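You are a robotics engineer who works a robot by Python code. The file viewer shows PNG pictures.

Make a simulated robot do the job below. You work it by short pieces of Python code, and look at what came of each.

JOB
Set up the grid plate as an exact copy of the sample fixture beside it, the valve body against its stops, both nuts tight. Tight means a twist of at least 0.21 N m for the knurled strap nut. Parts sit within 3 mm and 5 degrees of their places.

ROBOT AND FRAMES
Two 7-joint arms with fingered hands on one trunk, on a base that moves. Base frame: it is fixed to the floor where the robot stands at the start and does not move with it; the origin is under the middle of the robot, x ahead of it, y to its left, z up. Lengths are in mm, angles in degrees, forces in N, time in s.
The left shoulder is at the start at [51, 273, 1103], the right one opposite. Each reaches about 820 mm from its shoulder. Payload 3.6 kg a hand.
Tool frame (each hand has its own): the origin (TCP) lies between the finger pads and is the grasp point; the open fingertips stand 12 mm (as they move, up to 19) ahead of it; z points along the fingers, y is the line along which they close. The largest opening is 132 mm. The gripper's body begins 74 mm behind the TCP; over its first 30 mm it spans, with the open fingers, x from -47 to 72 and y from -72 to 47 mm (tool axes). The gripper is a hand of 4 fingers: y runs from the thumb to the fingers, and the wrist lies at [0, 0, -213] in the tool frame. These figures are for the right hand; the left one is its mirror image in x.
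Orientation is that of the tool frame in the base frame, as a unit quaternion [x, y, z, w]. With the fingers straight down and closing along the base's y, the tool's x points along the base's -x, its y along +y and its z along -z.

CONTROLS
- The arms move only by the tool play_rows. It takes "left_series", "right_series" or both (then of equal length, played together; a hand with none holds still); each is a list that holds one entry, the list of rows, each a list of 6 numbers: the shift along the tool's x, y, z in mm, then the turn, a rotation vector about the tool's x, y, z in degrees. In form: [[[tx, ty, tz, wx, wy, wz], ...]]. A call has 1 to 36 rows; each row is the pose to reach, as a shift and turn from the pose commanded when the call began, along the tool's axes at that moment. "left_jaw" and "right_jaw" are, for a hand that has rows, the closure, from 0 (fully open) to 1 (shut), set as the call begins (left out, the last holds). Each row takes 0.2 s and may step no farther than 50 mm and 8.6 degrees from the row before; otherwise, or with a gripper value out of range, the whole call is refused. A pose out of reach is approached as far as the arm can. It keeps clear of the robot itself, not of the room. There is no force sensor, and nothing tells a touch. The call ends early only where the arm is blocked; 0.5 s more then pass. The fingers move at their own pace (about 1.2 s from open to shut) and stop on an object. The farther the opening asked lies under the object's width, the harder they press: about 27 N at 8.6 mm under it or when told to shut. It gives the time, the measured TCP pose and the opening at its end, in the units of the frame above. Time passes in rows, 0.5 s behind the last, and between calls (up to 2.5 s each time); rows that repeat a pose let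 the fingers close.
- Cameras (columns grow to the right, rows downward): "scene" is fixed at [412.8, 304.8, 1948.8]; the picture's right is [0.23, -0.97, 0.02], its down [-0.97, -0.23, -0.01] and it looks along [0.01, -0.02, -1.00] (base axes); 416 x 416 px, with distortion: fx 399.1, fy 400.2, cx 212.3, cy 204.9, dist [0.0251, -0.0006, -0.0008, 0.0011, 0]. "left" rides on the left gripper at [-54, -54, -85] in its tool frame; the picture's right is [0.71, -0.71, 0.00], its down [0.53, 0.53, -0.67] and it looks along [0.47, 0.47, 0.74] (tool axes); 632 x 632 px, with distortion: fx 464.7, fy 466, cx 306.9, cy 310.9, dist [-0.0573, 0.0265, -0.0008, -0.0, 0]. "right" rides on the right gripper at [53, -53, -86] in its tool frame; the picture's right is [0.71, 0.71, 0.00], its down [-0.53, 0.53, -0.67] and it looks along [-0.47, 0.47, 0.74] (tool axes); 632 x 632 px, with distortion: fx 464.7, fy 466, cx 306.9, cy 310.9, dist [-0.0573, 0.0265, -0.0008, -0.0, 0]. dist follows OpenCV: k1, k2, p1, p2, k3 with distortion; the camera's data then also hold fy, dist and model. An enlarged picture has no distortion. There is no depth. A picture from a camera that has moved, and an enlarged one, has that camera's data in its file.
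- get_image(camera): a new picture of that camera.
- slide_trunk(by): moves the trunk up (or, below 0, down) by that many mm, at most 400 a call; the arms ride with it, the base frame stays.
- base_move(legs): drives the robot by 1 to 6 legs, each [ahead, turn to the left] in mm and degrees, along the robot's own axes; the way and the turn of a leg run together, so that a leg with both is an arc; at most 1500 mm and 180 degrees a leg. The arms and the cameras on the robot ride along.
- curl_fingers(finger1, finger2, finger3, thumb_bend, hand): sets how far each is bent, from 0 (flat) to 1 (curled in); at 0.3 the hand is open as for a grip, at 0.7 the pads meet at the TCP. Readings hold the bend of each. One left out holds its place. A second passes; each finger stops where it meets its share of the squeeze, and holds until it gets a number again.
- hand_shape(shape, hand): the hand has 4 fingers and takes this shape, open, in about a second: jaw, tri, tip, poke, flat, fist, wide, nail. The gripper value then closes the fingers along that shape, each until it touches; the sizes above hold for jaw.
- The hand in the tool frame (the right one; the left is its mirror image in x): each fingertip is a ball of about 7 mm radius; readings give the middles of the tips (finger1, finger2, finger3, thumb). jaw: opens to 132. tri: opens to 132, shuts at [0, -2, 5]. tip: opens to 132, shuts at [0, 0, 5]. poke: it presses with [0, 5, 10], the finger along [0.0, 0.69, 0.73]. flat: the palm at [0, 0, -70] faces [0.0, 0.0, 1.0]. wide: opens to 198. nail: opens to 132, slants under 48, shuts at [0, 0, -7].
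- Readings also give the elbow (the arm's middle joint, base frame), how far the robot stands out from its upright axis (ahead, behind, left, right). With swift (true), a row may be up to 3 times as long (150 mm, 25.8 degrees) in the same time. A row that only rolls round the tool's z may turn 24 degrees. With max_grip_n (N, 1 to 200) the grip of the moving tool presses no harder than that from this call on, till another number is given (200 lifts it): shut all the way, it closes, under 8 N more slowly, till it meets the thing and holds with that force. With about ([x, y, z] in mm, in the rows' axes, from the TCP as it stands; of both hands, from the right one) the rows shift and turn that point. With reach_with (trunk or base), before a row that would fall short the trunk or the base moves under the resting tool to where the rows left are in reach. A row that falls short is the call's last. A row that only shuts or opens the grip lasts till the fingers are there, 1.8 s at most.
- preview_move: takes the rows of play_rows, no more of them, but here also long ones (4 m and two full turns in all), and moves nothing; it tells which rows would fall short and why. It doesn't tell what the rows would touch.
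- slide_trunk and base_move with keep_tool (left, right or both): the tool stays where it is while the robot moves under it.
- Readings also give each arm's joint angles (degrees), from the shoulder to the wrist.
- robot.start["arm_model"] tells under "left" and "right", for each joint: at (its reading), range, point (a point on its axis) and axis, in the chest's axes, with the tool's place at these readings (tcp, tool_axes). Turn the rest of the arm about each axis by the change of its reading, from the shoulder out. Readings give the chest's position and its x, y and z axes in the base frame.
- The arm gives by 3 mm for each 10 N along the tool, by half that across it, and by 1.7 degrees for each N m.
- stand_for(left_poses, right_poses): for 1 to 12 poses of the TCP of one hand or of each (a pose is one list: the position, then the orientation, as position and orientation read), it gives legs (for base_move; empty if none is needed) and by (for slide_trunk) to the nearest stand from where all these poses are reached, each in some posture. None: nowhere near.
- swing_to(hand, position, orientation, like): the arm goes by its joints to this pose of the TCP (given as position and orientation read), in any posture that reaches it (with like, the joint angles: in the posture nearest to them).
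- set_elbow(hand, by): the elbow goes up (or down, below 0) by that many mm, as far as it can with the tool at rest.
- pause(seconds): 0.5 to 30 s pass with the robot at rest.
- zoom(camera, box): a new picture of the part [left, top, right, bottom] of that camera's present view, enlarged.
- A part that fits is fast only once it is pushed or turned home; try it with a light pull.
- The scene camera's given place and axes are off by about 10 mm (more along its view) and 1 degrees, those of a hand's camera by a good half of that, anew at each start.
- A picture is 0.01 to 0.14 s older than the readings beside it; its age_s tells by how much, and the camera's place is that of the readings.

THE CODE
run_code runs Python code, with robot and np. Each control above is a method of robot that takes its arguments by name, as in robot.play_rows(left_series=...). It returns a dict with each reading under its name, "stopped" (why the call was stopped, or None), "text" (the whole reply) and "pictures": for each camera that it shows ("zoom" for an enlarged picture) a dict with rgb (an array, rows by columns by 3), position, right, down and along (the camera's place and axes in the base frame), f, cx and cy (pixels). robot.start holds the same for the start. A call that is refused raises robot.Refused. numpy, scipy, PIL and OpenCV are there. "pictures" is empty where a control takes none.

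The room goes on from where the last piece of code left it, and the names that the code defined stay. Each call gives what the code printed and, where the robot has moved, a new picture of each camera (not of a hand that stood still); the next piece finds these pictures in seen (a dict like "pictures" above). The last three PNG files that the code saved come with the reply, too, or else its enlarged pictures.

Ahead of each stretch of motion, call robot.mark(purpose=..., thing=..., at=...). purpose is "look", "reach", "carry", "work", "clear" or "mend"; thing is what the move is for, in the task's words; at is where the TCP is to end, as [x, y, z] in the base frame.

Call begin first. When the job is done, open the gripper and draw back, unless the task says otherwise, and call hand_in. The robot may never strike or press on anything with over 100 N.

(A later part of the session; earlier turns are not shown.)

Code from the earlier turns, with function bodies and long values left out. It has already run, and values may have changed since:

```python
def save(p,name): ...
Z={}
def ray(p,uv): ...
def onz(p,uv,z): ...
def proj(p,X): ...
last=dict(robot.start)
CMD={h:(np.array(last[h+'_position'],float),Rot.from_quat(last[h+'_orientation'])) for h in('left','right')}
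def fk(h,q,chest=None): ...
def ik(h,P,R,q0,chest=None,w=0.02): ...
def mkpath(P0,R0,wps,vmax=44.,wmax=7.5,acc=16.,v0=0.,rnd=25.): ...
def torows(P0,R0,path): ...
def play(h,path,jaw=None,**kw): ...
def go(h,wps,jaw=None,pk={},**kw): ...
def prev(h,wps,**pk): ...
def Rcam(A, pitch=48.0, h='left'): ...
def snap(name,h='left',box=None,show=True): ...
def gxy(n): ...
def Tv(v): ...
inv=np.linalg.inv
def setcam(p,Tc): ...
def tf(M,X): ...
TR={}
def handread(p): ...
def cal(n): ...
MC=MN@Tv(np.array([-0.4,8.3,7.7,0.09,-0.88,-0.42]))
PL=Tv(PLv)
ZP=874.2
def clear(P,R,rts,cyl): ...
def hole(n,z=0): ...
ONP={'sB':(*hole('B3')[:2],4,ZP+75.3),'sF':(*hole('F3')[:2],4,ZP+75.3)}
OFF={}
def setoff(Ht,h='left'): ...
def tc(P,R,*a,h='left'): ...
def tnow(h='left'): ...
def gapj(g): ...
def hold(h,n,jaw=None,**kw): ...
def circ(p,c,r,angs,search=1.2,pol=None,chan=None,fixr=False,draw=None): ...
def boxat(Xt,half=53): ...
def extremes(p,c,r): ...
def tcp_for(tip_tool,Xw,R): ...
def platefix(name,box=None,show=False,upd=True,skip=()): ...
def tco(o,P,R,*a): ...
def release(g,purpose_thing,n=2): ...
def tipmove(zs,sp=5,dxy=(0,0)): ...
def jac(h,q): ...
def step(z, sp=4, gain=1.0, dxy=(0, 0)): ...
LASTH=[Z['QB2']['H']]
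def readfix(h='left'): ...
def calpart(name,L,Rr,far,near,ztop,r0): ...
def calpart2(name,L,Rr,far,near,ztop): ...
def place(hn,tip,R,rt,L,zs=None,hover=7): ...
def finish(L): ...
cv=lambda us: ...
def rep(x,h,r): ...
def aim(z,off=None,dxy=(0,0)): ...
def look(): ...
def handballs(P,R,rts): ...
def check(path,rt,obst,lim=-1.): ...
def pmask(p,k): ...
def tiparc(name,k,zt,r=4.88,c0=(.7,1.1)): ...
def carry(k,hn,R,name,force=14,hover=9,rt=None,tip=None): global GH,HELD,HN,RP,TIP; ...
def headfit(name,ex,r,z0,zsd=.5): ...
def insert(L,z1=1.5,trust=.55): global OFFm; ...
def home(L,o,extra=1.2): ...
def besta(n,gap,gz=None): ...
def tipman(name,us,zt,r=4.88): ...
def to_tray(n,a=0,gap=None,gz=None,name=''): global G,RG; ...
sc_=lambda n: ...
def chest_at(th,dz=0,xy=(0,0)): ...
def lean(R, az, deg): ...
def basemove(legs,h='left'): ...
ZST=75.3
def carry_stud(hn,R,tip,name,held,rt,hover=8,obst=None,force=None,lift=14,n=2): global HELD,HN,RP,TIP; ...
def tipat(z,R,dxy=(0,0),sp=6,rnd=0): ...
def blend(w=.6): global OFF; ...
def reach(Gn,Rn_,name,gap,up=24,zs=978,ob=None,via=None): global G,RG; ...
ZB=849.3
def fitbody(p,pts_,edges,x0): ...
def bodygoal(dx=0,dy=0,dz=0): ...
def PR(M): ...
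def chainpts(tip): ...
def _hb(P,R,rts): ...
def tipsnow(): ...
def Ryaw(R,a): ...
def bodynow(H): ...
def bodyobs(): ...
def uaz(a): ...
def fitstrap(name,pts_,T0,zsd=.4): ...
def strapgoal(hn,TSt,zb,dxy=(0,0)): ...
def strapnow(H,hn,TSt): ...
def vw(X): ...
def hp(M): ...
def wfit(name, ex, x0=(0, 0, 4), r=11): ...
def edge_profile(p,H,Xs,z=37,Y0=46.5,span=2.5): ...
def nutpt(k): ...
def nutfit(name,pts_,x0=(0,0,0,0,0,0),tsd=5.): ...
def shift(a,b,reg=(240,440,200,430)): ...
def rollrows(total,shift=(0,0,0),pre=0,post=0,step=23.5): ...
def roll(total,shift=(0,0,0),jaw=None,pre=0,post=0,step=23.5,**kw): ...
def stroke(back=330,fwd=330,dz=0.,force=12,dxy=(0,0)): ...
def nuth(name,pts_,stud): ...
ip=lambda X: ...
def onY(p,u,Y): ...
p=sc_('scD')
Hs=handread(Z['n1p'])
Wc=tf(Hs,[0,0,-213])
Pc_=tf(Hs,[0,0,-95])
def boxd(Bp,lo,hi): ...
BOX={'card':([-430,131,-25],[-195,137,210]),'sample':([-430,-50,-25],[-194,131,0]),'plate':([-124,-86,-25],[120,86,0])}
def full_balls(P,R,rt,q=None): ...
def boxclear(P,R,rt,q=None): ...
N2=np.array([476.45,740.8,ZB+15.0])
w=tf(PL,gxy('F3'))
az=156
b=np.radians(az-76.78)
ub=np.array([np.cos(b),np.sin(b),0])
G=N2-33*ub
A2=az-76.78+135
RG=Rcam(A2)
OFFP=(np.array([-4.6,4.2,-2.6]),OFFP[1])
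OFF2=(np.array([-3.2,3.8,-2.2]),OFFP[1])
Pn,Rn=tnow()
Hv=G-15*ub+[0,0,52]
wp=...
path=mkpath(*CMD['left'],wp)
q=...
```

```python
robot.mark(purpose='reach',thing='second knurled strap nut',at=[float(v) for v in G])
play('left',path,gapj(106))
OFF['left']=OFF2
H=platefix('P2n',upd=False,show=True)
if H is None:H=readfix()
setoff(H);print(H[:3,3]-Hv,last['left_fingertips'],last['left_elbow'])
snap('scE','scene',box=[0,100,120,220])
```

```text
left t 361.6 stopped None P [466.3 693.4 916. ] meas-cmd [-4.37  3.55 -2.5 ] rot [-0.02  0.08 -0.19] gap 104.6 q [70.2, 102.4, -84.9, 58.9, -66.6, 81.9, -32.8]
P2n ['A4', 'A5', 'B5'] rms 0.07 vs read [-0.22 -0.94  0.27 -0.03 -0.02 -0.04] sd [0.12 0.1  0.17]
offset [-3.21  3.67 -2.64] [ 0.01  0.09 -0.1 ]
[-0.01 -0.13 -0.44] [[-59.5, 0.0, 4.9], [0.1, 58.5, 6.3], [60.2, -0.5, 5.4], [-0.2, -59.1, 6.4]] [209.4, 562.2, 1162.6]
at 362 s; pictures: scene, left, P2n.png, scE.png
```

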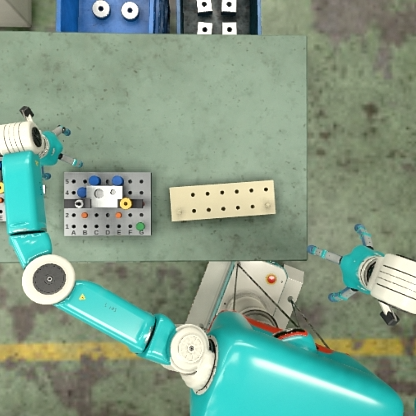

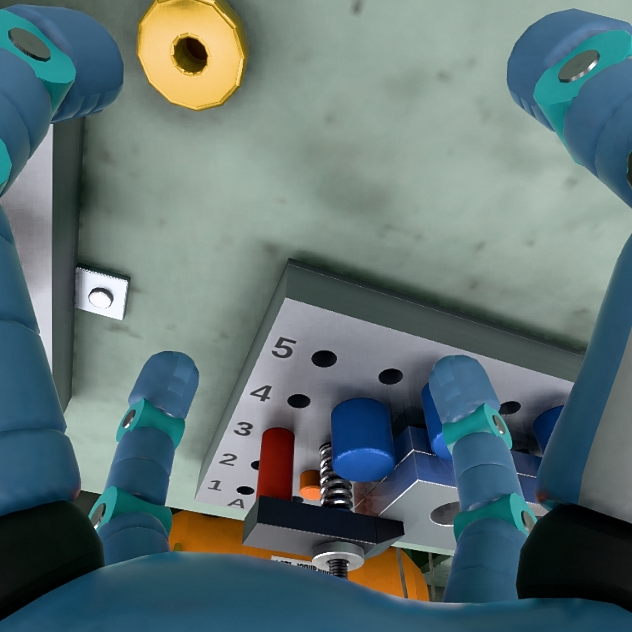

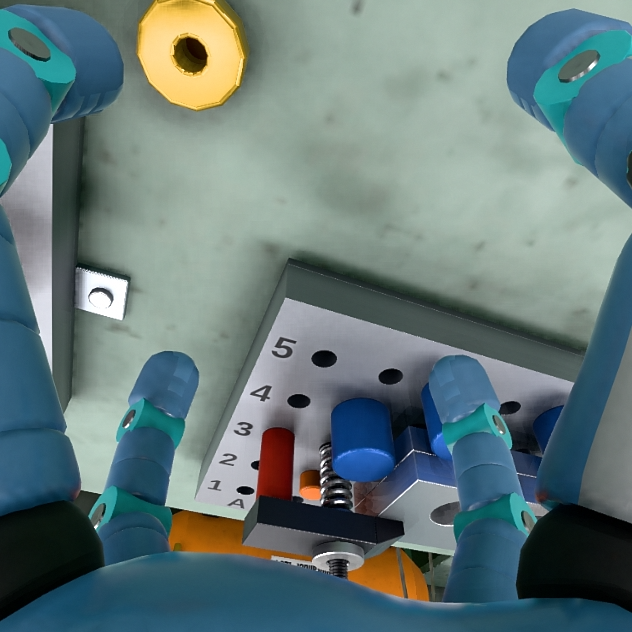

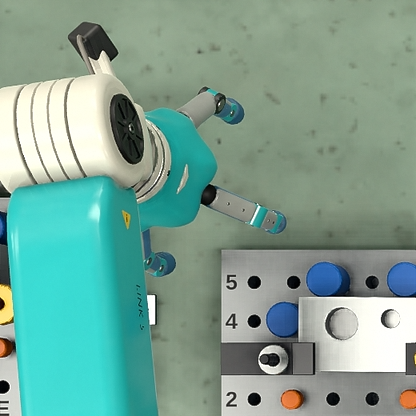

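```python
p=setcam(Z['P2n'],H@MC);X=np.ravel(onz(p,np.array([190.,53.5]),ZB+14.3));print(X,N2)
print(circ(p,X,13.5,[(100,330)],search=1.0))
N2=np.r_[(X[:2]*.6+N2[:2]*.4),ZB+15.2];G=N2-33*ub
wp=[tc(G+[0,0,22],RG,16,10),tc(G,RG,8)]
path=mkpath(*CMD['left'],wp);q=np.array(last['left_joint angles'])
for P_,R_ in path:
    q,_,_=ik('left',P_,R_,q);print(tf(inv(PL),P_+OFF['left'][0]).round(0),boxclear(P_+OFF['left'][0],R_,60,q))
print('nut in tool',RG.inv().apply(N2-G))
```

```text
[476.7  741.09 863.6 ] [476.45 740.8  864.3 ]
(array([476.4 , 740.87, 863.6 ]), 14.056, 0.083)
[-124.  130.   32.] {'card': 14.5, 'sample': 30.3, 'plate': 24.8}
[-130.  133.   20.] {'card': 12.5, 'sample': 23.1, 'plate': 17.8}
[-133.  134.   11.] {'card': 12.1, 'sample': 20.5, 'plate': 15.1}
[-134.  135.    4.] {'card': 12.0, 'sample': 20.2, 'plate': 14.8}
[-134.  135.   -3.] {'card': 12.0, 'sample': 19.9, 'plate': 14.8}
[-134.  135.  -10.] {'card': 12.0, 'sample': 19.7, 'plate': 14.8}
nut in tool [-33.   0.   0.]
at 362 s; pictures: none, as the robot has not moved
```

```python
robot.mark(purpose='reach',thing='second knurled strap nut',at=[float(v) for v in G])
play('left',path)
H=platefix('P2m',upd=False,show=True)
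if H is None:H=readfix()
print(H[:3,3]-G,'nut in tool',tf(inv(H),N2-[0,0,1]),last['left_fingertips'])
```

```text
left t 363.3 stopped None P [468.4 709.9 864.6] meas-cmd [-5.24  5.01 -2.54] rot [ 0.06 -0.32  0.13] gap 104.6 q [63.3, 97.9, -86.5, 53.3, -61.9, 75.1, -36.8]
P2m ['A4', 'A5', 'B5'] rms 0.11 vs read [ 0.44 -1.68 -0.62 -0.04 -0.06 -0.05] sd [0.1  0.09 0.12]
[0.34 0.39 0.22] nut in tool [-32.55   0.1    1.31] [[-59.5, 0.0, 4.9], [0.1, 58.5, 6.3], [60.2, -0.5, 5.4], [-0.2, -59.1, 6.4]]
at 363 s; pictures: scene, left, P2m.png
```

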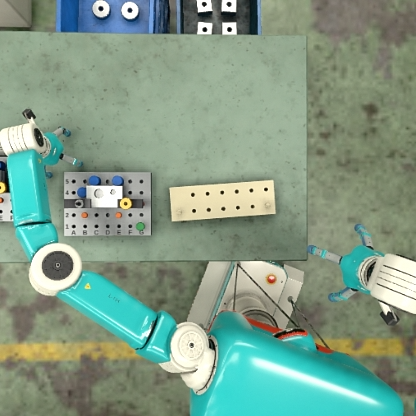

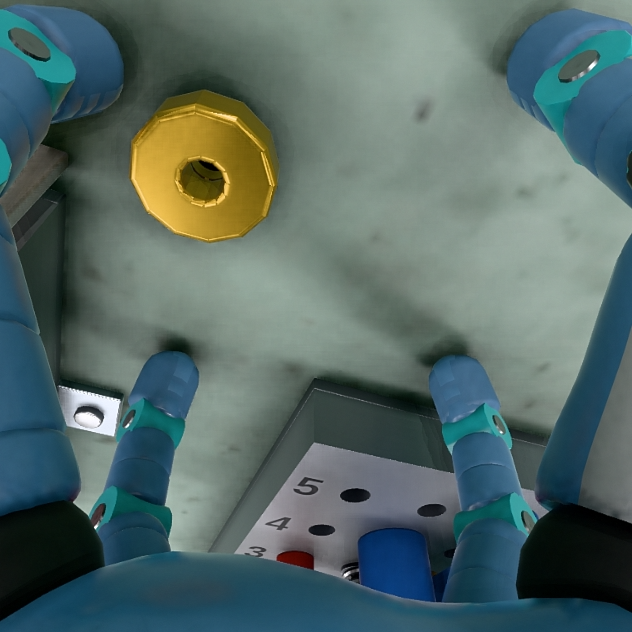

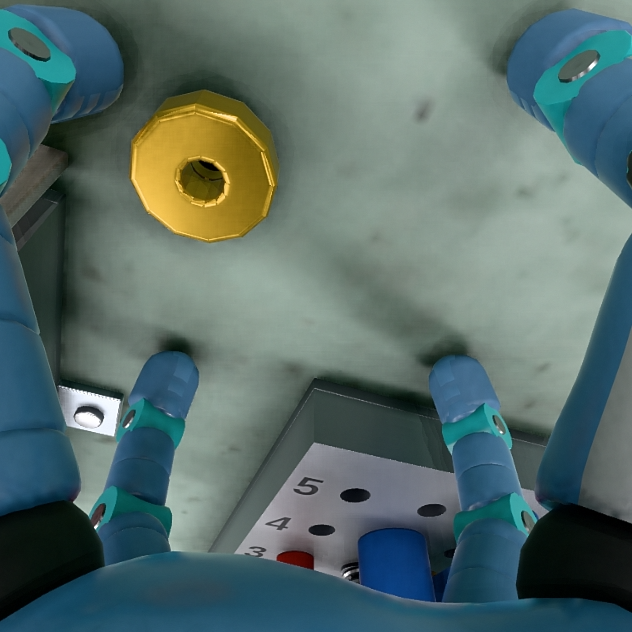

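```python
hold('left',2,jaw=1,max_grip_n=7);print(last['left_fingertips'])
snap('n2a',box=boxat([0,0,3],85))
```

```text
left t 367.0 stopped None P [468.1 710.1 864.7] meas-cmd [-5.54  5.21 -2.44] rot [ 0.07 -0.16  0.13] gap 23.9 q [63.3, 98.0, -86.6, 53.3, -61.9, 75.1, -36.8]
[[-20.2, 0.3, 6.5], [0.6, 18.8, 4.6], [18.4, 0.5, 5.1], [0.1, -19.1, 6.1]]
at 367 s; pictures: scene, left, n2a.png
```

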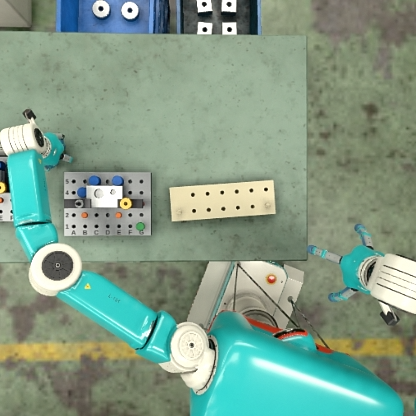

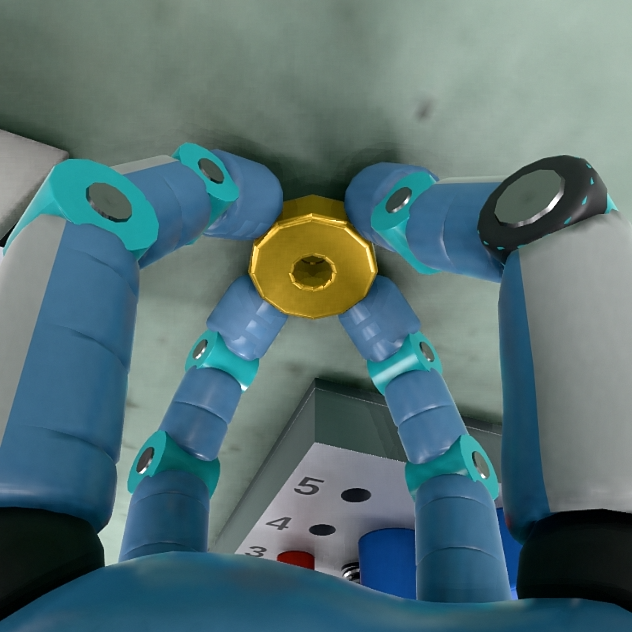

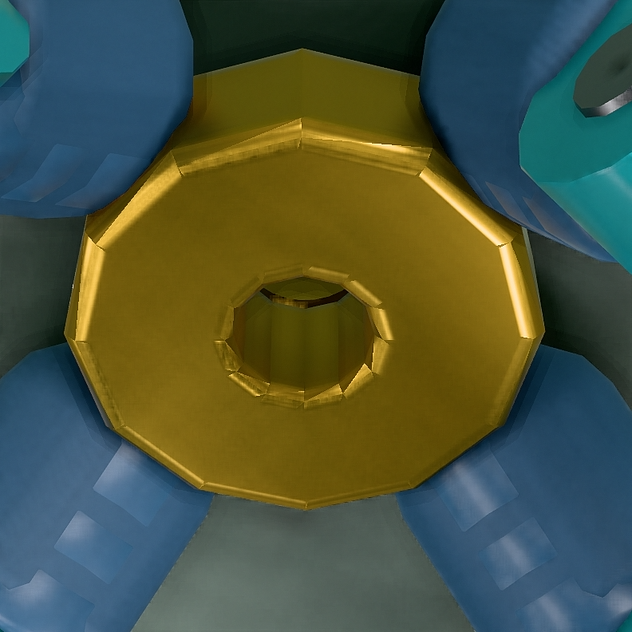

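```python
x=nutfit('n2a',dict(i0=(301,148),i1=(421,176),i2=(501,247),i3=(521,337),i4=(487,423),i6=(305,500),i7=(202,481),i8=(122,428),i9=(87,342),i10=(104,252),i11=(183,177),u0=(301,118),u1=(433,149),u3=(544,333),u9=(64,335),u11=(172,151),l0=(302,47)),tsd=1.)
HN='B3';RP=Rcam(388);TIP=tf(Tv(x),[0,0,14.1]);print(TIP)
OFF['left']=(H[:3,3]-CMD['left'][0],OFF['left'][1]);OFFP=(np.array([-3.6,4.3,-2.3]),OFFP[1])
Hv=tcp_for(TIP,hole('B3',ZST+3),RP);Pn,Rn=tnow()
m1=tf(PL,[-112,112,70]);m2=tf(PL,[-84,52,108])
wp=[tc(Pn+[0,0,14],Rn,14,6),tc(m1,Rcam(220),None,30),tco(OFFP,m2,Rcam(275),None,25),tco(OFFP,Hv+[0,0,12],Rcam(378),None,10),tco(OFFP,Hv,RP,None)]
path=mkpath(*CMD['left'],wp,wmax=8.2);q=np.array(last['left_joint angles']);HELD=[[0,0,7,7],[9,0,5,6],[-9,0,5,6],[0,9,5,6],[0,-9,5,6]]
for P_,R_ in path:
    q,_,_=ik('left',P_,R_,q);print(tf(inv(PL),P_+OFFP[0]).round(0),boxclear(P_+OFFP[0],R_,19,q),clear(P_+OFFP[0],R_,19,ONP),q[6].round())
HELD=[]
print(robot.preview_move(left_series=[torows(*CMD['left'],path)])['text'])
```

```text
n2a nut [-0.28  0.74  1.01 -0.23 -0.31 -0.66] rms 1.5 sd [0.1  0.1  0.19 0.29 0.31 0.12]
[-0.36  0.8  15.11]
[-134.  134.    2.] {'card': 12.4, 'sample': 25.7, 'plate': 22.0} (61.0, 'C5') -36.0
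[-129.  129.   21.] {'card': 15.1, 'sample': 35.6, 'plate': 22.3} (59.0, 'C5') -33.0
[-118.  118.   52.] {'card': 23.4, 'sample': 63.8, 'plate': 39.8} (59.6, 'C5') -26.0
[-110.  106.   73.] {'card': 32.8, 'sample': 84.5, 'plate': 59.4} (63.1, 'C5') -17.0
[-106.   97.   79.] {'card': 24.4, 'sample': 91.3, 'plate': 65.3} (56.9, 'stB3') -7.0
[-101.   89.   85.] {'card': 19.0, 'sample': 98.4, 'plate': 70.9} (51.7, 'stB3') 2.0
[-97.  80.  90.] {'card': 18.8, 'sample': 105.7, 'plate': 76.6} (47.4, 'sB') 12.0
[-93.  71.  96.] {'card': 26.4, 'sample': 113.3, 'plate': 82.3} (40.3, 'sB') 21.0
[-89.  62. 102.] {'card': 39.6, 'sample': 121.1, 'plate': 88.0} (36.1, 'sB') 31.0
[-85.  53. 107.] {'card': 55.6, 'sample': 128.7, 'plate': 93.1} (34.2, 'sB') 40.0
[-82.  48. 108.] {'card': 69.6, 'sample': 132.3, 'plate': 94.1} (32.1, 'sB') 49.0
[-80.  44. 108.] {'card': 83.5, 'sample': 132.4, 'plate': 93.9} (30.0, 'sB') 58.0
[-79.  40. 107.] {'card': 92.8, 'sample': 132.4, 'plate': 93.7} (28.6, 'sB') 66.0
[-77.  36. 107.] {'card': 99.1, 'sample': 132.6, 'plate': 93.5} (27.5, 'sB') 75.0
[-75.  32. 107.] {'card': 106.7, 'sample': 133.1, 'plate': 93.3} (23.8, 'sB') 83.0
[-73.  27. 107.] {'card': 115.5, 'sample': 133.8, 'plate': 93.1} (20.5, 'sB') 92.0
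[-71.  23. 107.] {'card': 120.1, 'sample': 134.9, 'plate': 92.9} (18.3, 'sB') 101.0
[-69.  19. 106.] {'card': 124.3, 'sample': 136.3, 'plate': 92.7} (17.4, 'sB') 109.0
[-67.  15. 106.] {'card': 123.7, 'sample': 138.1, 'plate': 92.5} (17.2, 'sB') 118.0
[-66.  11. 106.] {'card': 124.3, 'sample': 140.4, 'plate': 92.2} (17.5, 'sB') 126.0
[-64.   6. 106.] {'card': 126.2, 'sample': 142.9, 'plate': 92.0} (16.7, 'sB') 135.0
[-62.   2. 106.] {'card': 129.5, 'sample': 145.6, 'plate': 91.8} (16.2, 'sB') 143.0
[-61.  -1. 102.] {'card': 132.6, 'sample': 143.2, 'plate': 88.7} (13.1, 'sB') 151.0
[-61.  -1.  96.] {'card': 133.5, 'sample': 137.8, 'plate': 82.4} (6.8, 'sB') 156.0
[-61.  -1.  93.] {'card': 134.0, 'sample': 135.5, 'plate': 79.7} (4.1, 'sB') 159.0
every row is in reach
left fingertips at the last pose, as now bent (base frame): [[348.0, 587.0, 961.0], [372.0, 600.0, 962.0], [360.0, 623.0, 962.0], [336.0, 612.0, 961.0]]
at 367 s; pictures: scene
```

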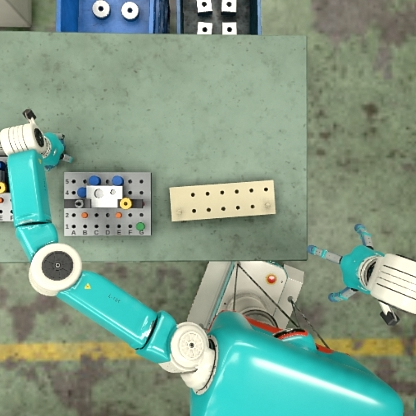

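```python
RP=Rcam(305);Hv=tcp_for(TIP,hole('B3',ZST+3),RP)
m1=tf(PL,[-104,96,82]);m2=tf(PL,[-76,38,108])
wp=[tc(Pn+[0,0,14],Rn,14,6),tc(m1,Rcam(215),None,30),tco(OFFP,m2,Rcam(240),None,20),tco(OFFP,Hv+[0,0,12],Rcam(295),None,10),tco(OFFP,Hv,RP,None)]
path=mkpath(*CMD['left'],wp,wmax=8.0);q=np.array(last['left_joint angles']);HELD=[[0,0,7,7],[9,0,5,6],[-9,0,5,6],[0,9,5,6],[0,-9,5,6]]
mn=99
for P_,R_ in path:
    q,_,_=ik('left',P_,R_,q);Pt=P_+OFFP[0];cb=np.r_[tf(inv(PL),R_.apply([-68,-68,-112])+Pt),25][None]
    c=boxd(cb,*map(np.array,BOX['card']))[0];mn=min(mn,c)
    print(tf(inv(PL),Pt).round(0),boxclear(Pt,R_,19,q)['card'],c.round(),clear(Pt,R_,19,ONP),q[6].round())
HELD=[]
t=robot.preview_move(left_series=[torows(*CMD['left'],path)])['text'];assert 'every row' in t and mn>20
robot.mark(purpose='carry',thing='second knurled strap nut onto stud B3',at=[float(v) for v in Hv])
play('left',path,jaw=1,max_grip_n=12);OFF['left']=OFFP
look();save(Z['QB3']['rgb'],'qb3.png');snap('n2b',box=boxat([0,0,3],85))
```

```text
[-134.  134.    2.] 12.4 66.0 (60.9, 'C5') -36.0
[-130.  128.   17.] 15.2 61.0 (57.3, 'C5') -34.0
[-119.  114.   45.] 24.1 53.0 (54.3, 'C5') -30.0
[-106.   96.   76.] 39.9 47.0 (56.4, 'bodyc-4343') -25.0
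[-96.  79.  90.] 42.5 33.0 (50.1, 'stB3') -15.0
[-87.  61.  98.] 44.6 25.0 (39.0, 'sB') -5.0
[-79.  44. 105.] 54.2 28.0 (27.1, 'sB') 5.0
[-75.  34. 108.] 61.6 34.0 (22.1, 'sB') 14.0
[-72.  29. 107.] 68.3 42.0 (19.4, 'sB') 22.0
[-70.  24. 107.] 77.4 54.0 (18.1, 'sB') 30.0
[-68.  19. 107.] 88.6 69.0 (17.7, 'sB') 38.0
[-66.  14. 106.] 101.2 85.0 (17.6, 'sB') 46.0
[-64.   8. 106.] 114.9 103.0 (17.2, 'sB') 54.0
[-62.   3. 106.] 129.2 121.0 (16.3, 'sB') 62.0
[-61.   1. 101.] 133.3 136.0 (12.2, 'sB') 69.0
[-61.   1.  96.] 134.7 143.0 (6.5, 'sB') 74.0
[-61.   1.  93.] 135.4 147.0 (4.1, 'sB') 76.0
left t 370.9 stopped None P [354.8 606.3 968.4] meas-cmd [-5.57  4.06 -1.51] rot [-0.17  0.01  0.08] gap 24.0 q [68.2, 130.0, -78.1, 102.1, -65.7, 80.3, 75.2]
QB3 ['A5', 'B1', 'C1', 'F2', 'G2'] rms 0.73 vs read [ 0.88 -0.54  0.17  0.09  0.02 -0.04] sd [0.14 0.05 0.03]
   tip off hole [-0.6  -0.7  78.13] offset [-4.42  4.73 -2.47]
at 371 s; pictures: scene, left, qb3.png, n2b.png
```

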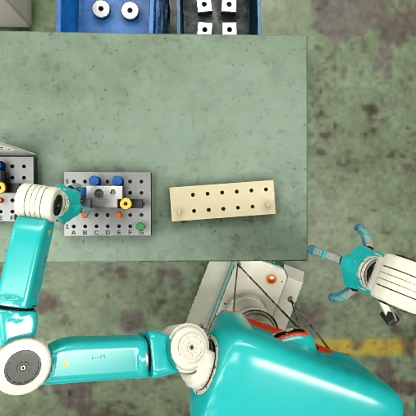

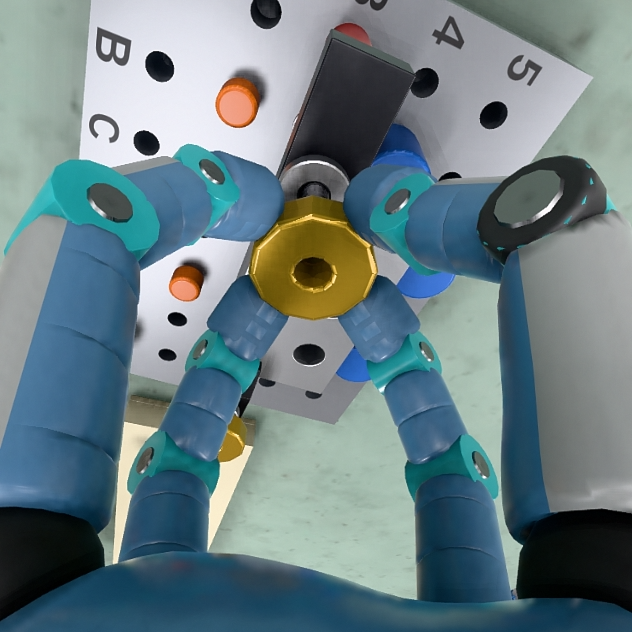

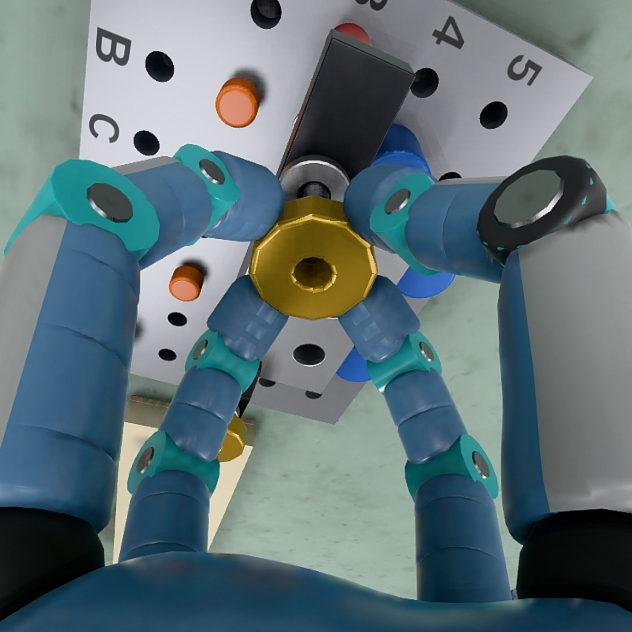

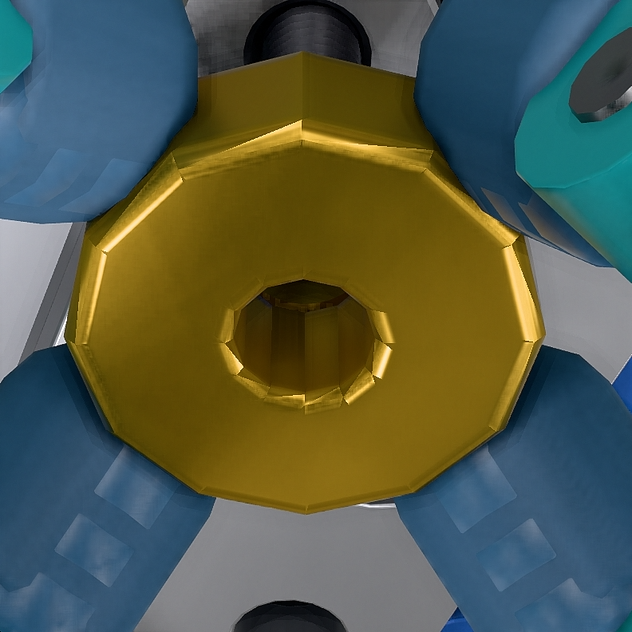

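```python
x=nutfit('n2b',dict(i0=(302,151),i1=(422,179),i2=(502,251),i3=(523,341),i4=(488,428),i6=(306,504),i7=(203,485),i9=(88,345),i10=(105,255),i11=(184,180),u0=(302,121),u1=(434,152),u3=(546,336),u9=(65,338),u11=(173,154),l0=(303,51)),tsd=1.)
TIP=tf(Tv(x),[0,0,14.3]);H1_=LASTH[0];H2_=platefix('tmp',upd=False,skip=('F2','G2'))
for Hh in (H1_,H2_):print(tf(inv(PL),tf(Hh,TIP))-gxy('B3'))
p=setcam(Z['n2b'],H2_@MC);print('stud',extremes(p,hole('B3',55),4))
```

```text
n2b nut [-0.17  0.77  0.79 -0.23 -0.01 -0.69] rms 1.42 sd [0.11 0.11 0.2  0.29 0.31 0.13]
tmp ['A5', 'B1', 'C1'] rms 0.54 vs read [ 0.87 -0.74  0.16 -0.03  0.03 -0.01] sd [0.21 0.13 0.04]
[-0.51 -0.54 78.15]
[-0.67 -0.47 78.17]
stud [259.14 360.35 106.82  15.2 ]
at 371 s; pictures: none, as the robot has not moved
```

```python
o0=OFF['left'];setoff(H2_);o1=OFF['left'];OFF['left']=(o0[0]*.45+o1[0]*.55,o0[1])
go('left',[tipat(ZST+.5,RP,sp=2.5),tipat(ZST-5,RP,sp=3)])
look();snap('n2c',box=boxat([0,0,3],85));print(last['left_fingertips'],shift('n2b','n2c',(420,520,150,480)))
```

```text
offset [-4.39  4.93 -2.45] [-0.09 -0.    0.08]
left t 371.8 stopped None P [355.4 606.8 960. ] meas-cmd [-5.23  4.86 -1.98] rot [-0.17  0.01  0.08] gap 24.5 q [67.8, 129.8, -79.0, 102.5, -65.9, 78.8, 75.2]
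QB3 ['A5', 'B1', 'F2', 'G2'] rms 0.32 vs read [ 1.24 -0.32 -0.56 -0.01  0.18 -0.03] sd [0.15 0.05 0.03]
   tip off hole [-0.19  0.06 70.68] offset [-4.04  4.86 -2.01]
[[-19.3, -0.3, 5.0], [0.1, 18.2, 5.1], [18.4, 0.5, 5.1], [0.0, -19.4, 5.5]] ((-1.106255309353969, -0.03911739823957561), 0.4744119097391764)
at 372 s; pictures: scene, left, n2c.png
```

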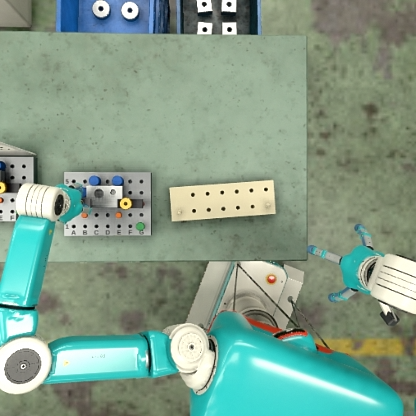

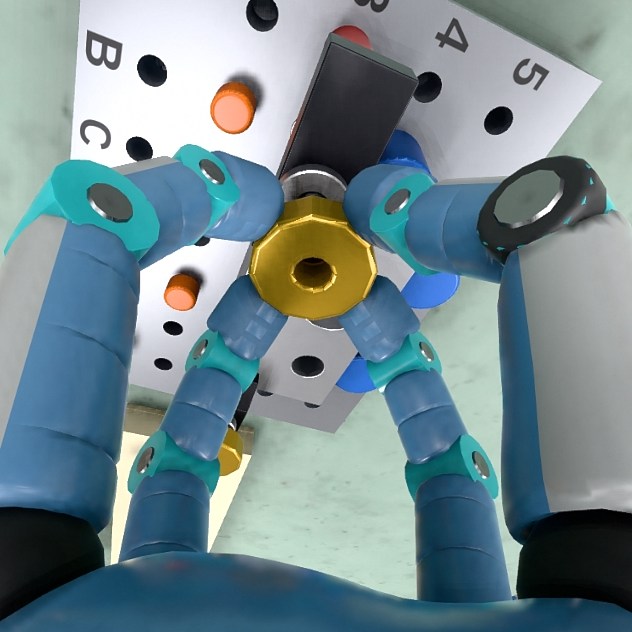

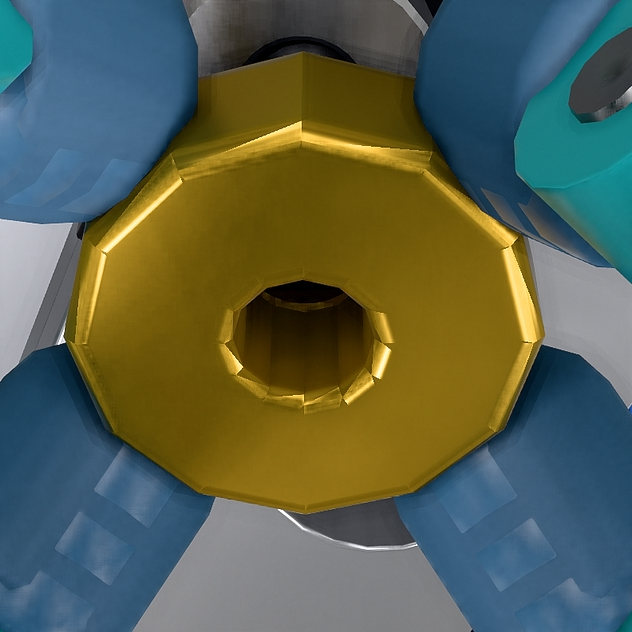

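```python
o0=OFF['left'];o1=LASTH[0][:3,3]-CMD['left'][0];OFF['left']=(o0[0]*.6+o1*.4,o0[1])
go('left',[tipat(61,RP,sp=5),tipat(57.0,RP,sp=2.5)])
look();snap('n2d',box=boxat([0,0,3],85));print(last['left_fingertips'])
```

```text
left t 373.1 stopped None P [356.4 605.4 947. ] meas-cmd [-4.23  3.54 -1.53] rot [-0.07 -0.12  0.08] gap 24.0 q [67.0, 129.4, -80.4, 103.3, -66.2, 76.3, 75.4]
QB3 ['A5', 'B1', 'F2', 'G2'] rms 0.69 vs read [ 0.94 -0.11  0.28  0.12  0.14 -0.03] sd [0.12 0.05 0.03]
   tip off hole [ 0.48 -0.07 58.12] offset [-4.04  4.23 -1.11]
[[-19.3, -0.3, 5.0], [0.1, 18.2, 5.1], [18.4, 0.5, 5.1], [0.0, -19.4, 5.5]]
at 373 s; pictures: scene, left, n2d.png
```

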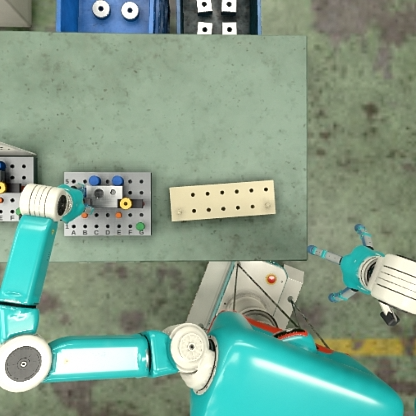

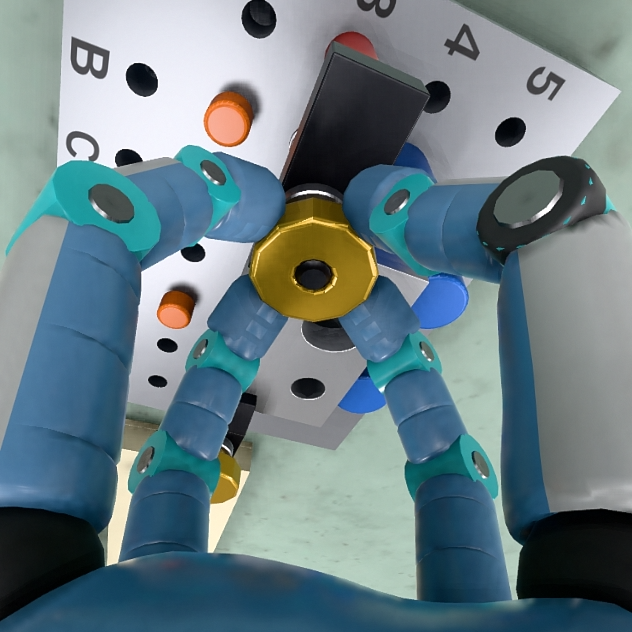

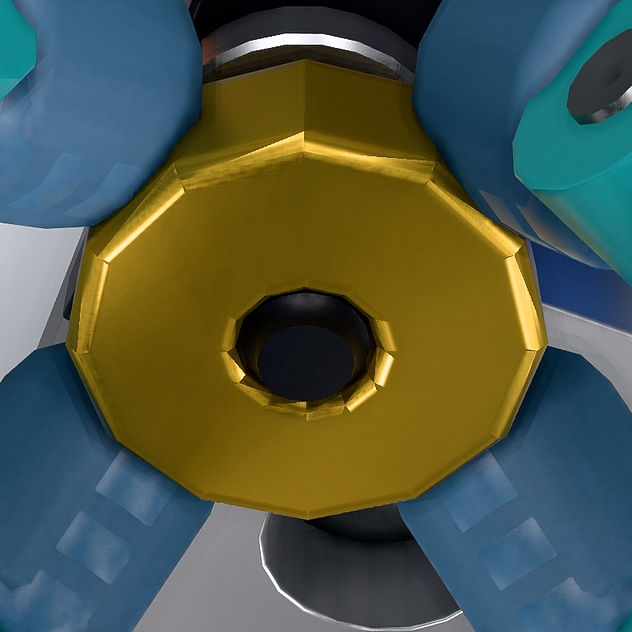

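```python
nuth('n2d',dict(i0=(304,159),i3=(525,348),i6=(307,510),i9=(90,351),u0=(304,130),u3=(547,343),u9=(67,345),l0=(304,59)),[257,355,401])
robot.mark(purpose='work',thing='second knurled strap nut: screw down on stud B3',at=[float(v) for v in tnow()[0]])
roll(236)
look();snap('n2e',box=boxat([0,0,3],85));print(last['left_fingertips'])
```

```text
n2d nut [ 0.13  0.92  0.56 -0.03 -0.02 -0.78] rms 1.15 sd [0.14 0.14 0.26 0.14 0.14 0.15]
   stud above nut top [1.42 3.03] [-0.17 -0.17 -0.  ] -> nut top at 73.8756911797519
left t 376.0 stopped None P [355.9 605.6 946.8] meas-cmd [-4.73  3.74 -1.73] rot [-0.1  -0.05 -0.11] gap 23.8 q [84.5, 129.1, -92.1, 103.2, -71.8, 82.0, -158.6]
too few holes ['A1']
   tip off hole [-0.31  0.32 57.68] offset [-4.94  4.21 -1.56]
[[-19.3, -0.3, 5.0], [0.1, 18.2, 5.1], [18.4, 0.5, 5.1], [0.3, -18.2, 4.7]]
at 376 s; pictures: scene, left, n2e.png
```

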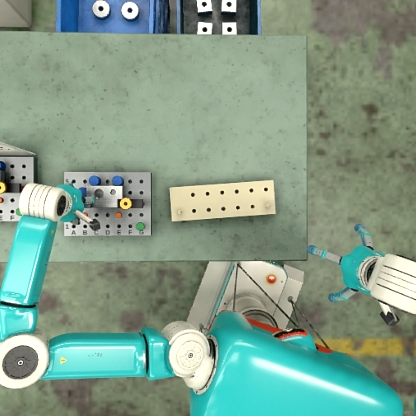

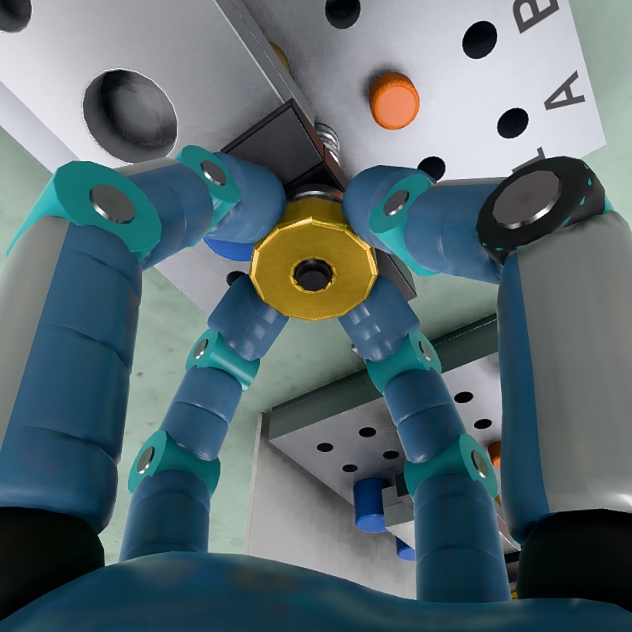

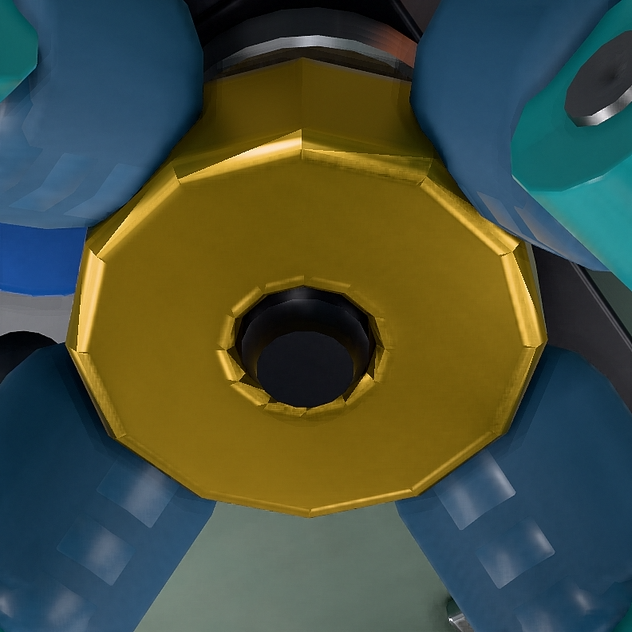

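```python
xq=nuth('n2e',dict(i0=(302,158),i3=(524,345),i6=(309,508),i9=(90,351),u0=(302,129),u3=(547,340),u9=(66,345),l0=(302,58)),[256,355,408])
stroke(back=327,fwd=330,dz=0.)
look();snap('n2f',box=boxat([0,0,3],85));print(last['left_fingertips'])
```

```text
n2e nut [ 0.05  0.86  0.6  -0.01 -0.04 -1.23] rms 1.18 sd [0.16 0.16 0.29 0.14 0.15 0.14]
   stud above nut top [2.25 3.05] [0.07 0.07 0.  ] -> nut top at 73.0474215702218
left t 380.5 stopped None P [355.9 605.9 946.4] meas-cmd [-4.73  4.04 -2.13] rot [0.14 0.06 0.3 ] gap 37.7 q [58.7, 130.0, -75.2, 103.3, -63.3, 73.5, 165.4]
left t 385.3 stopped None P [356.8 604.1 945. ] meas-cmd [-3.83  2.24 -3.53] rot [-0.2   0.02  0.  ] gap 23.0 q [84.7, 129.1, -92.3, 103.5, -72.0, 81.9, -161.3]
too few holes ['A1']
   tip off hole [ 1.03  0.71 55.71] offset [-4.23  3.02 -3.52]
[[-17.5, -0.1, 4.1], [0.0, 18.6, 5.3], [19.1, 0.0, 5.4], [-0.3, -17.9, 5.6]]
at 385 s; pictures: scene, n2f.png
```

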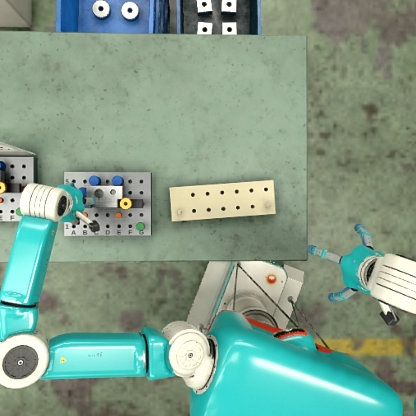

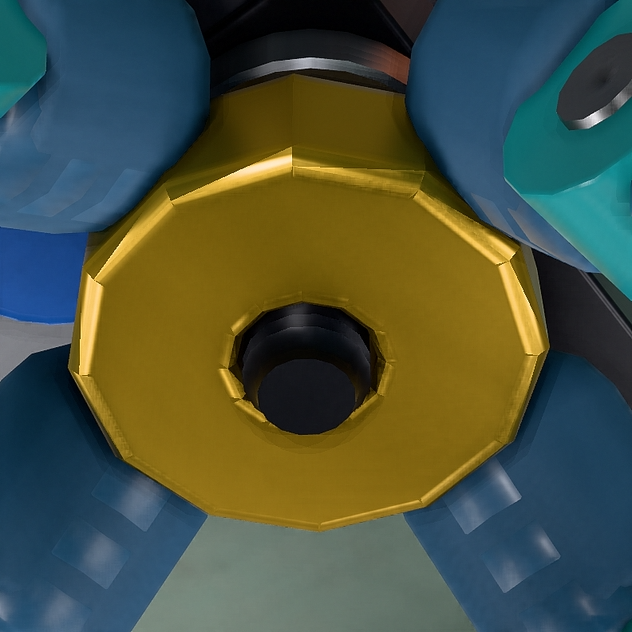

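```python
xq=nuth('n2f',dict(i0=(293,176),i3=(526,355),i6=(319,522),i9=(92,375),u0=(291,147),u3=(549,349),u9=(68,369),l0=(294,74)),[257,356,435])
stroke(dz=-0.6)
stroke(dz=-1.1)
look();snap('n2g',box=boxat([0,0,3],85));print(last['left_fingertips'])
```

```text
n2f nut [ 0.6   1.29 -0.2   0.05 -0.01 -3.63] rms 1.35 sd [0.19 0.18 0.33 0.15 0.14 0.15]
   stud above nut top [3.28 3.02] [0.09 0.09 0.  ] -> nut top at 72.01609924306445
left t 390.0 stopped None P [357.  604.5 944.8] meas-cmd [-3.63  2.64 -3.13] rot [ 0.06 -0.01 -0.11] gap 39.2 q [59.5, 129.8, -75.8, 103.2, -63.7, 73.7, 165.2]
left t 394.5 stopped None P [354.4 605.3 944.2] meas-cmd [-6.23  3.44 -3.73] rot [-0.04  0.05  0.  ] gap 24.0 q [85.4, 129.0, -93.3, 103.5, -72.3, 81.7, -161.3]
left t 398.4 stopped None P [355.6 605.9 944.2] meas-cmd [-5.03  4.04 -2.63] rot [0.24 0.3  0.14] gap 39.2 q [59.4, 129.7, -75.9, 103.2, -63.9, 73.5, 165.3]
left t 403.0 stopped None P [354.8 605.4 943.5] meas-cmd [-5.83  3.54 -3.33] rot [-0.17 -0.14 -0.16] gap 24.6 q [85.8, 129.0, -93.8, 103.3, -72.3, 81.6, -161.7]
too few holes ['A1']
   tip off hole [-0.56 -0.42 53.45] offset [-5.7   4.35 -4.08]
[[-19.3, 0.1, 6.3], [0.0, 18.1, 4.0], [18.3, 0.4, 4.6], [0.0, -19.1, 4.4]]
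at 403 s; pictures: scene, n2g.png
```

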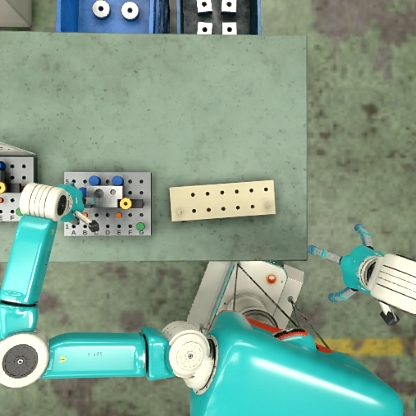

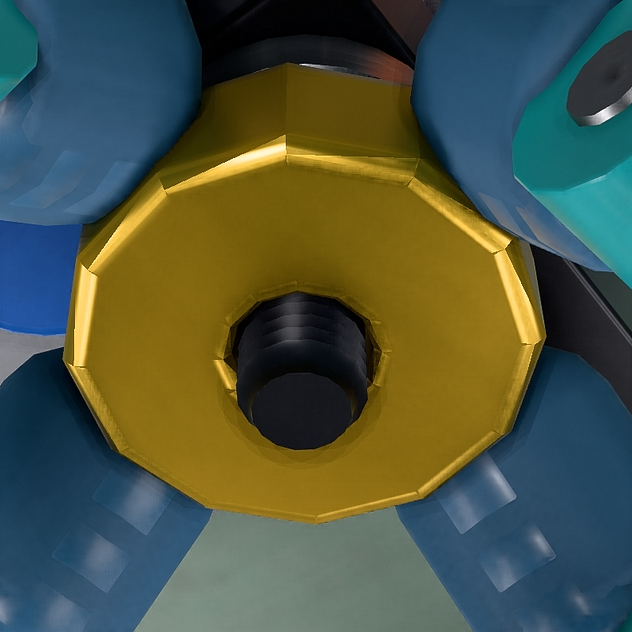

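```python
xq=nuth('n2g',dict(i0=(287,163),i3=(522,343),i6=(316,514),i9=(87,366),u0=(285,134),u3=(545,336),u9=(63,360),l0=(288,63)),[251,353,450])
stroke(back=331,fwd=270,dz=-0.6,force=27)
look();snap('n2h',box=boxat([0,0,3],85));print(last['left_fingertips'])
```

```text
n2g nut [-0.1   0.98 -0.03 -0.01 -0.02 -3.97] rms 1.28 sd [0.16 0.16 0.29 0.14 0.14 0.15]
   stud above nut top [5.67 3.05] [-0.11 -0.1  -0.  ] -> nut top at 69.63313368895825
left t 407.6 stopped None P [355.6 605.6 943.5] meas-cmd [-5.03  3.74 -2.73] rot [ 0.3   0.05 -0.05] gap 38.2 q [58.4, 130.0, -75.4, 103.5, -63.6, 72.9, 166.2]
left t 411.5 stopped None P [354.8 603.3 942.5] meas-cmd [-5.83  1.44 -3.73] rot [-0.29  0.01  0.15] gap 24.2 q [81.2, 129.0, -90.7, 103.7, -70.9, 80.0, -100.7]
QB3 ['B5', 'C1', 'C2', 'D1'] rms 0.47 vs read [-0.82  0.33  0.54 -0.05 -0.1  -0.16] sd [0.1  0.09 0.04]
   tip off hole [ 0.81 -0.57 52.59] offset [-5.02  2.33 -4.34]
[[-18.7, -0.4, 5.1], [0.2, 18.9, 4.3], [17.8, -0.8, 4.2], [-0.1, -17.0, 5.1]]
at 411 s; pictures: scene, left, n2h.png
```

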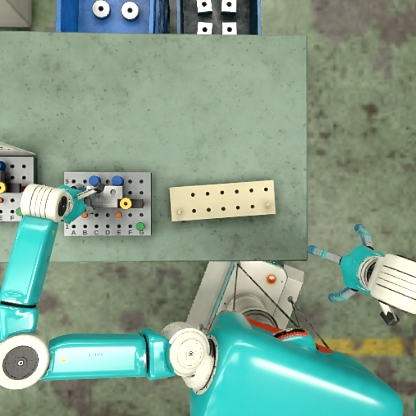

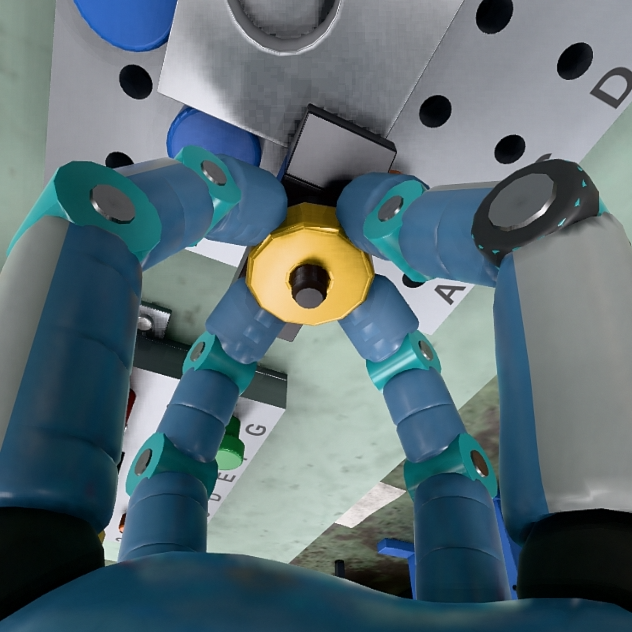

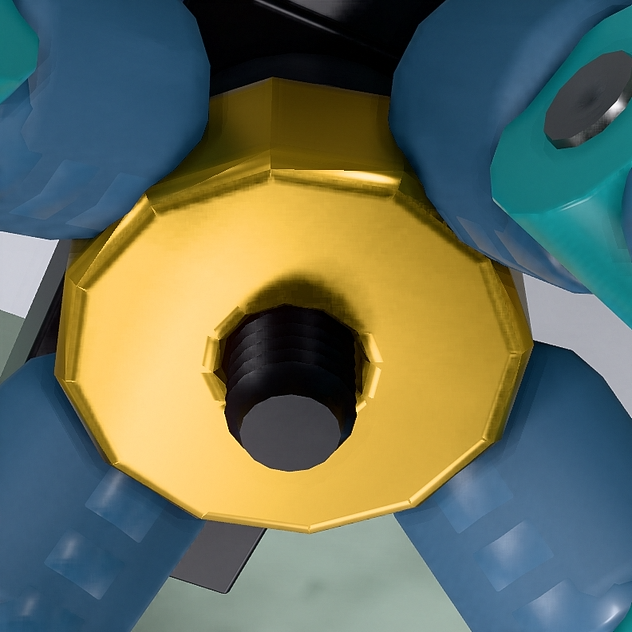

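```python
xq=nuth('n2h',dict(i0=(272,179),i3=(510,352),i6=(309,524),i9=(79,381),u0=(271,150),u3=(533,344),u9=(55,374),l0=(273,77)),[239,342,471])
roll(30,step=8)
snap('n2i',box=boxat([0,0,3],85));print(last['left_fingertips'])
```

```text
n2h nut [ 0.15  2.15  0.07 -0.04 -0.05 -4.81] rms 1.4 sd [0.17 0.16 0.29 0.15 0.15 0.15]
   stud above nut top [6.54 3.08] [0.51 0.5  0.02] -> nut top at 68.75638684416782
left t 412.8 stopped None P [354.3 603.7 942.4] meas-cmd [-6.33  1.84 -3.83] rot [-0.05  0.03  0.25] gap 24.2 q [81.3, 129.1, -90.9, 103.7, -71.0, 80.0, -130.5]
[[-18.7, -0.4, 5.1], [0.2, 18.9, 4.3], [17.6, 0.1, 4.1], [-0.1, -17.0, 5.1]]
at 413 s; pictures: scene, left, n2i.png
```

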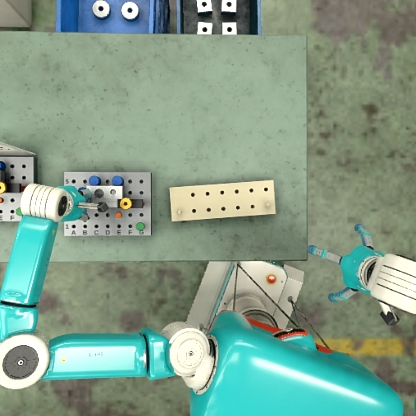

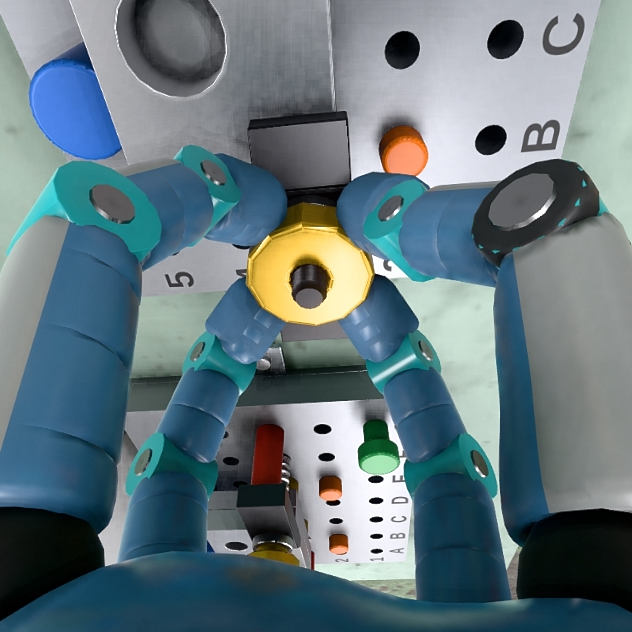

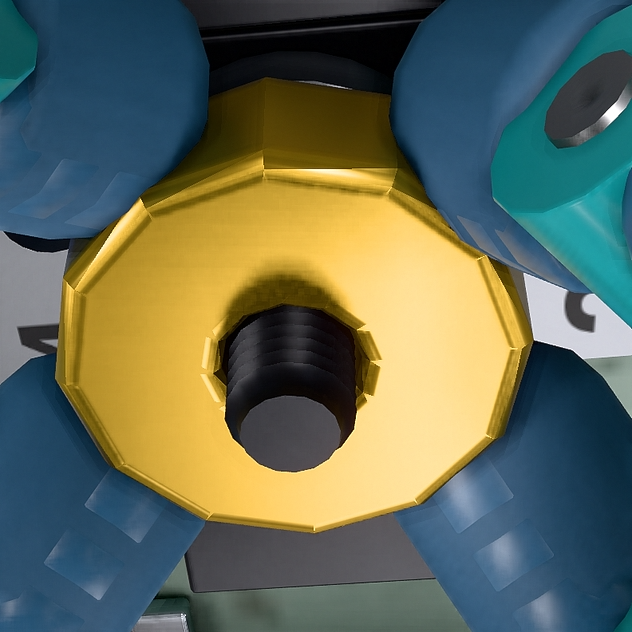

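```python
roll(20,step=6)
snap('n2j',box=boxat([0,0,3],85));print(last['left_fingertips'])
```

```text
left t 414.0 stopped None P [353.6 605.1 941.8] meas-cmd [-7.03  3.24 -4.43] rot [0.11 0.09 0.83] gap 24.7 q [83.4, 129.2, -92.0, 103.9, -71.9, 80.9, -149.5]
[[-18.7, -0.4, 5.1], [0.2, 18.9, 4.3], [18.2, -0.1, 3.4], [-0.1, -17.0, 5.1]]
at 414 s; pictures: scene, left, n2j.png
```

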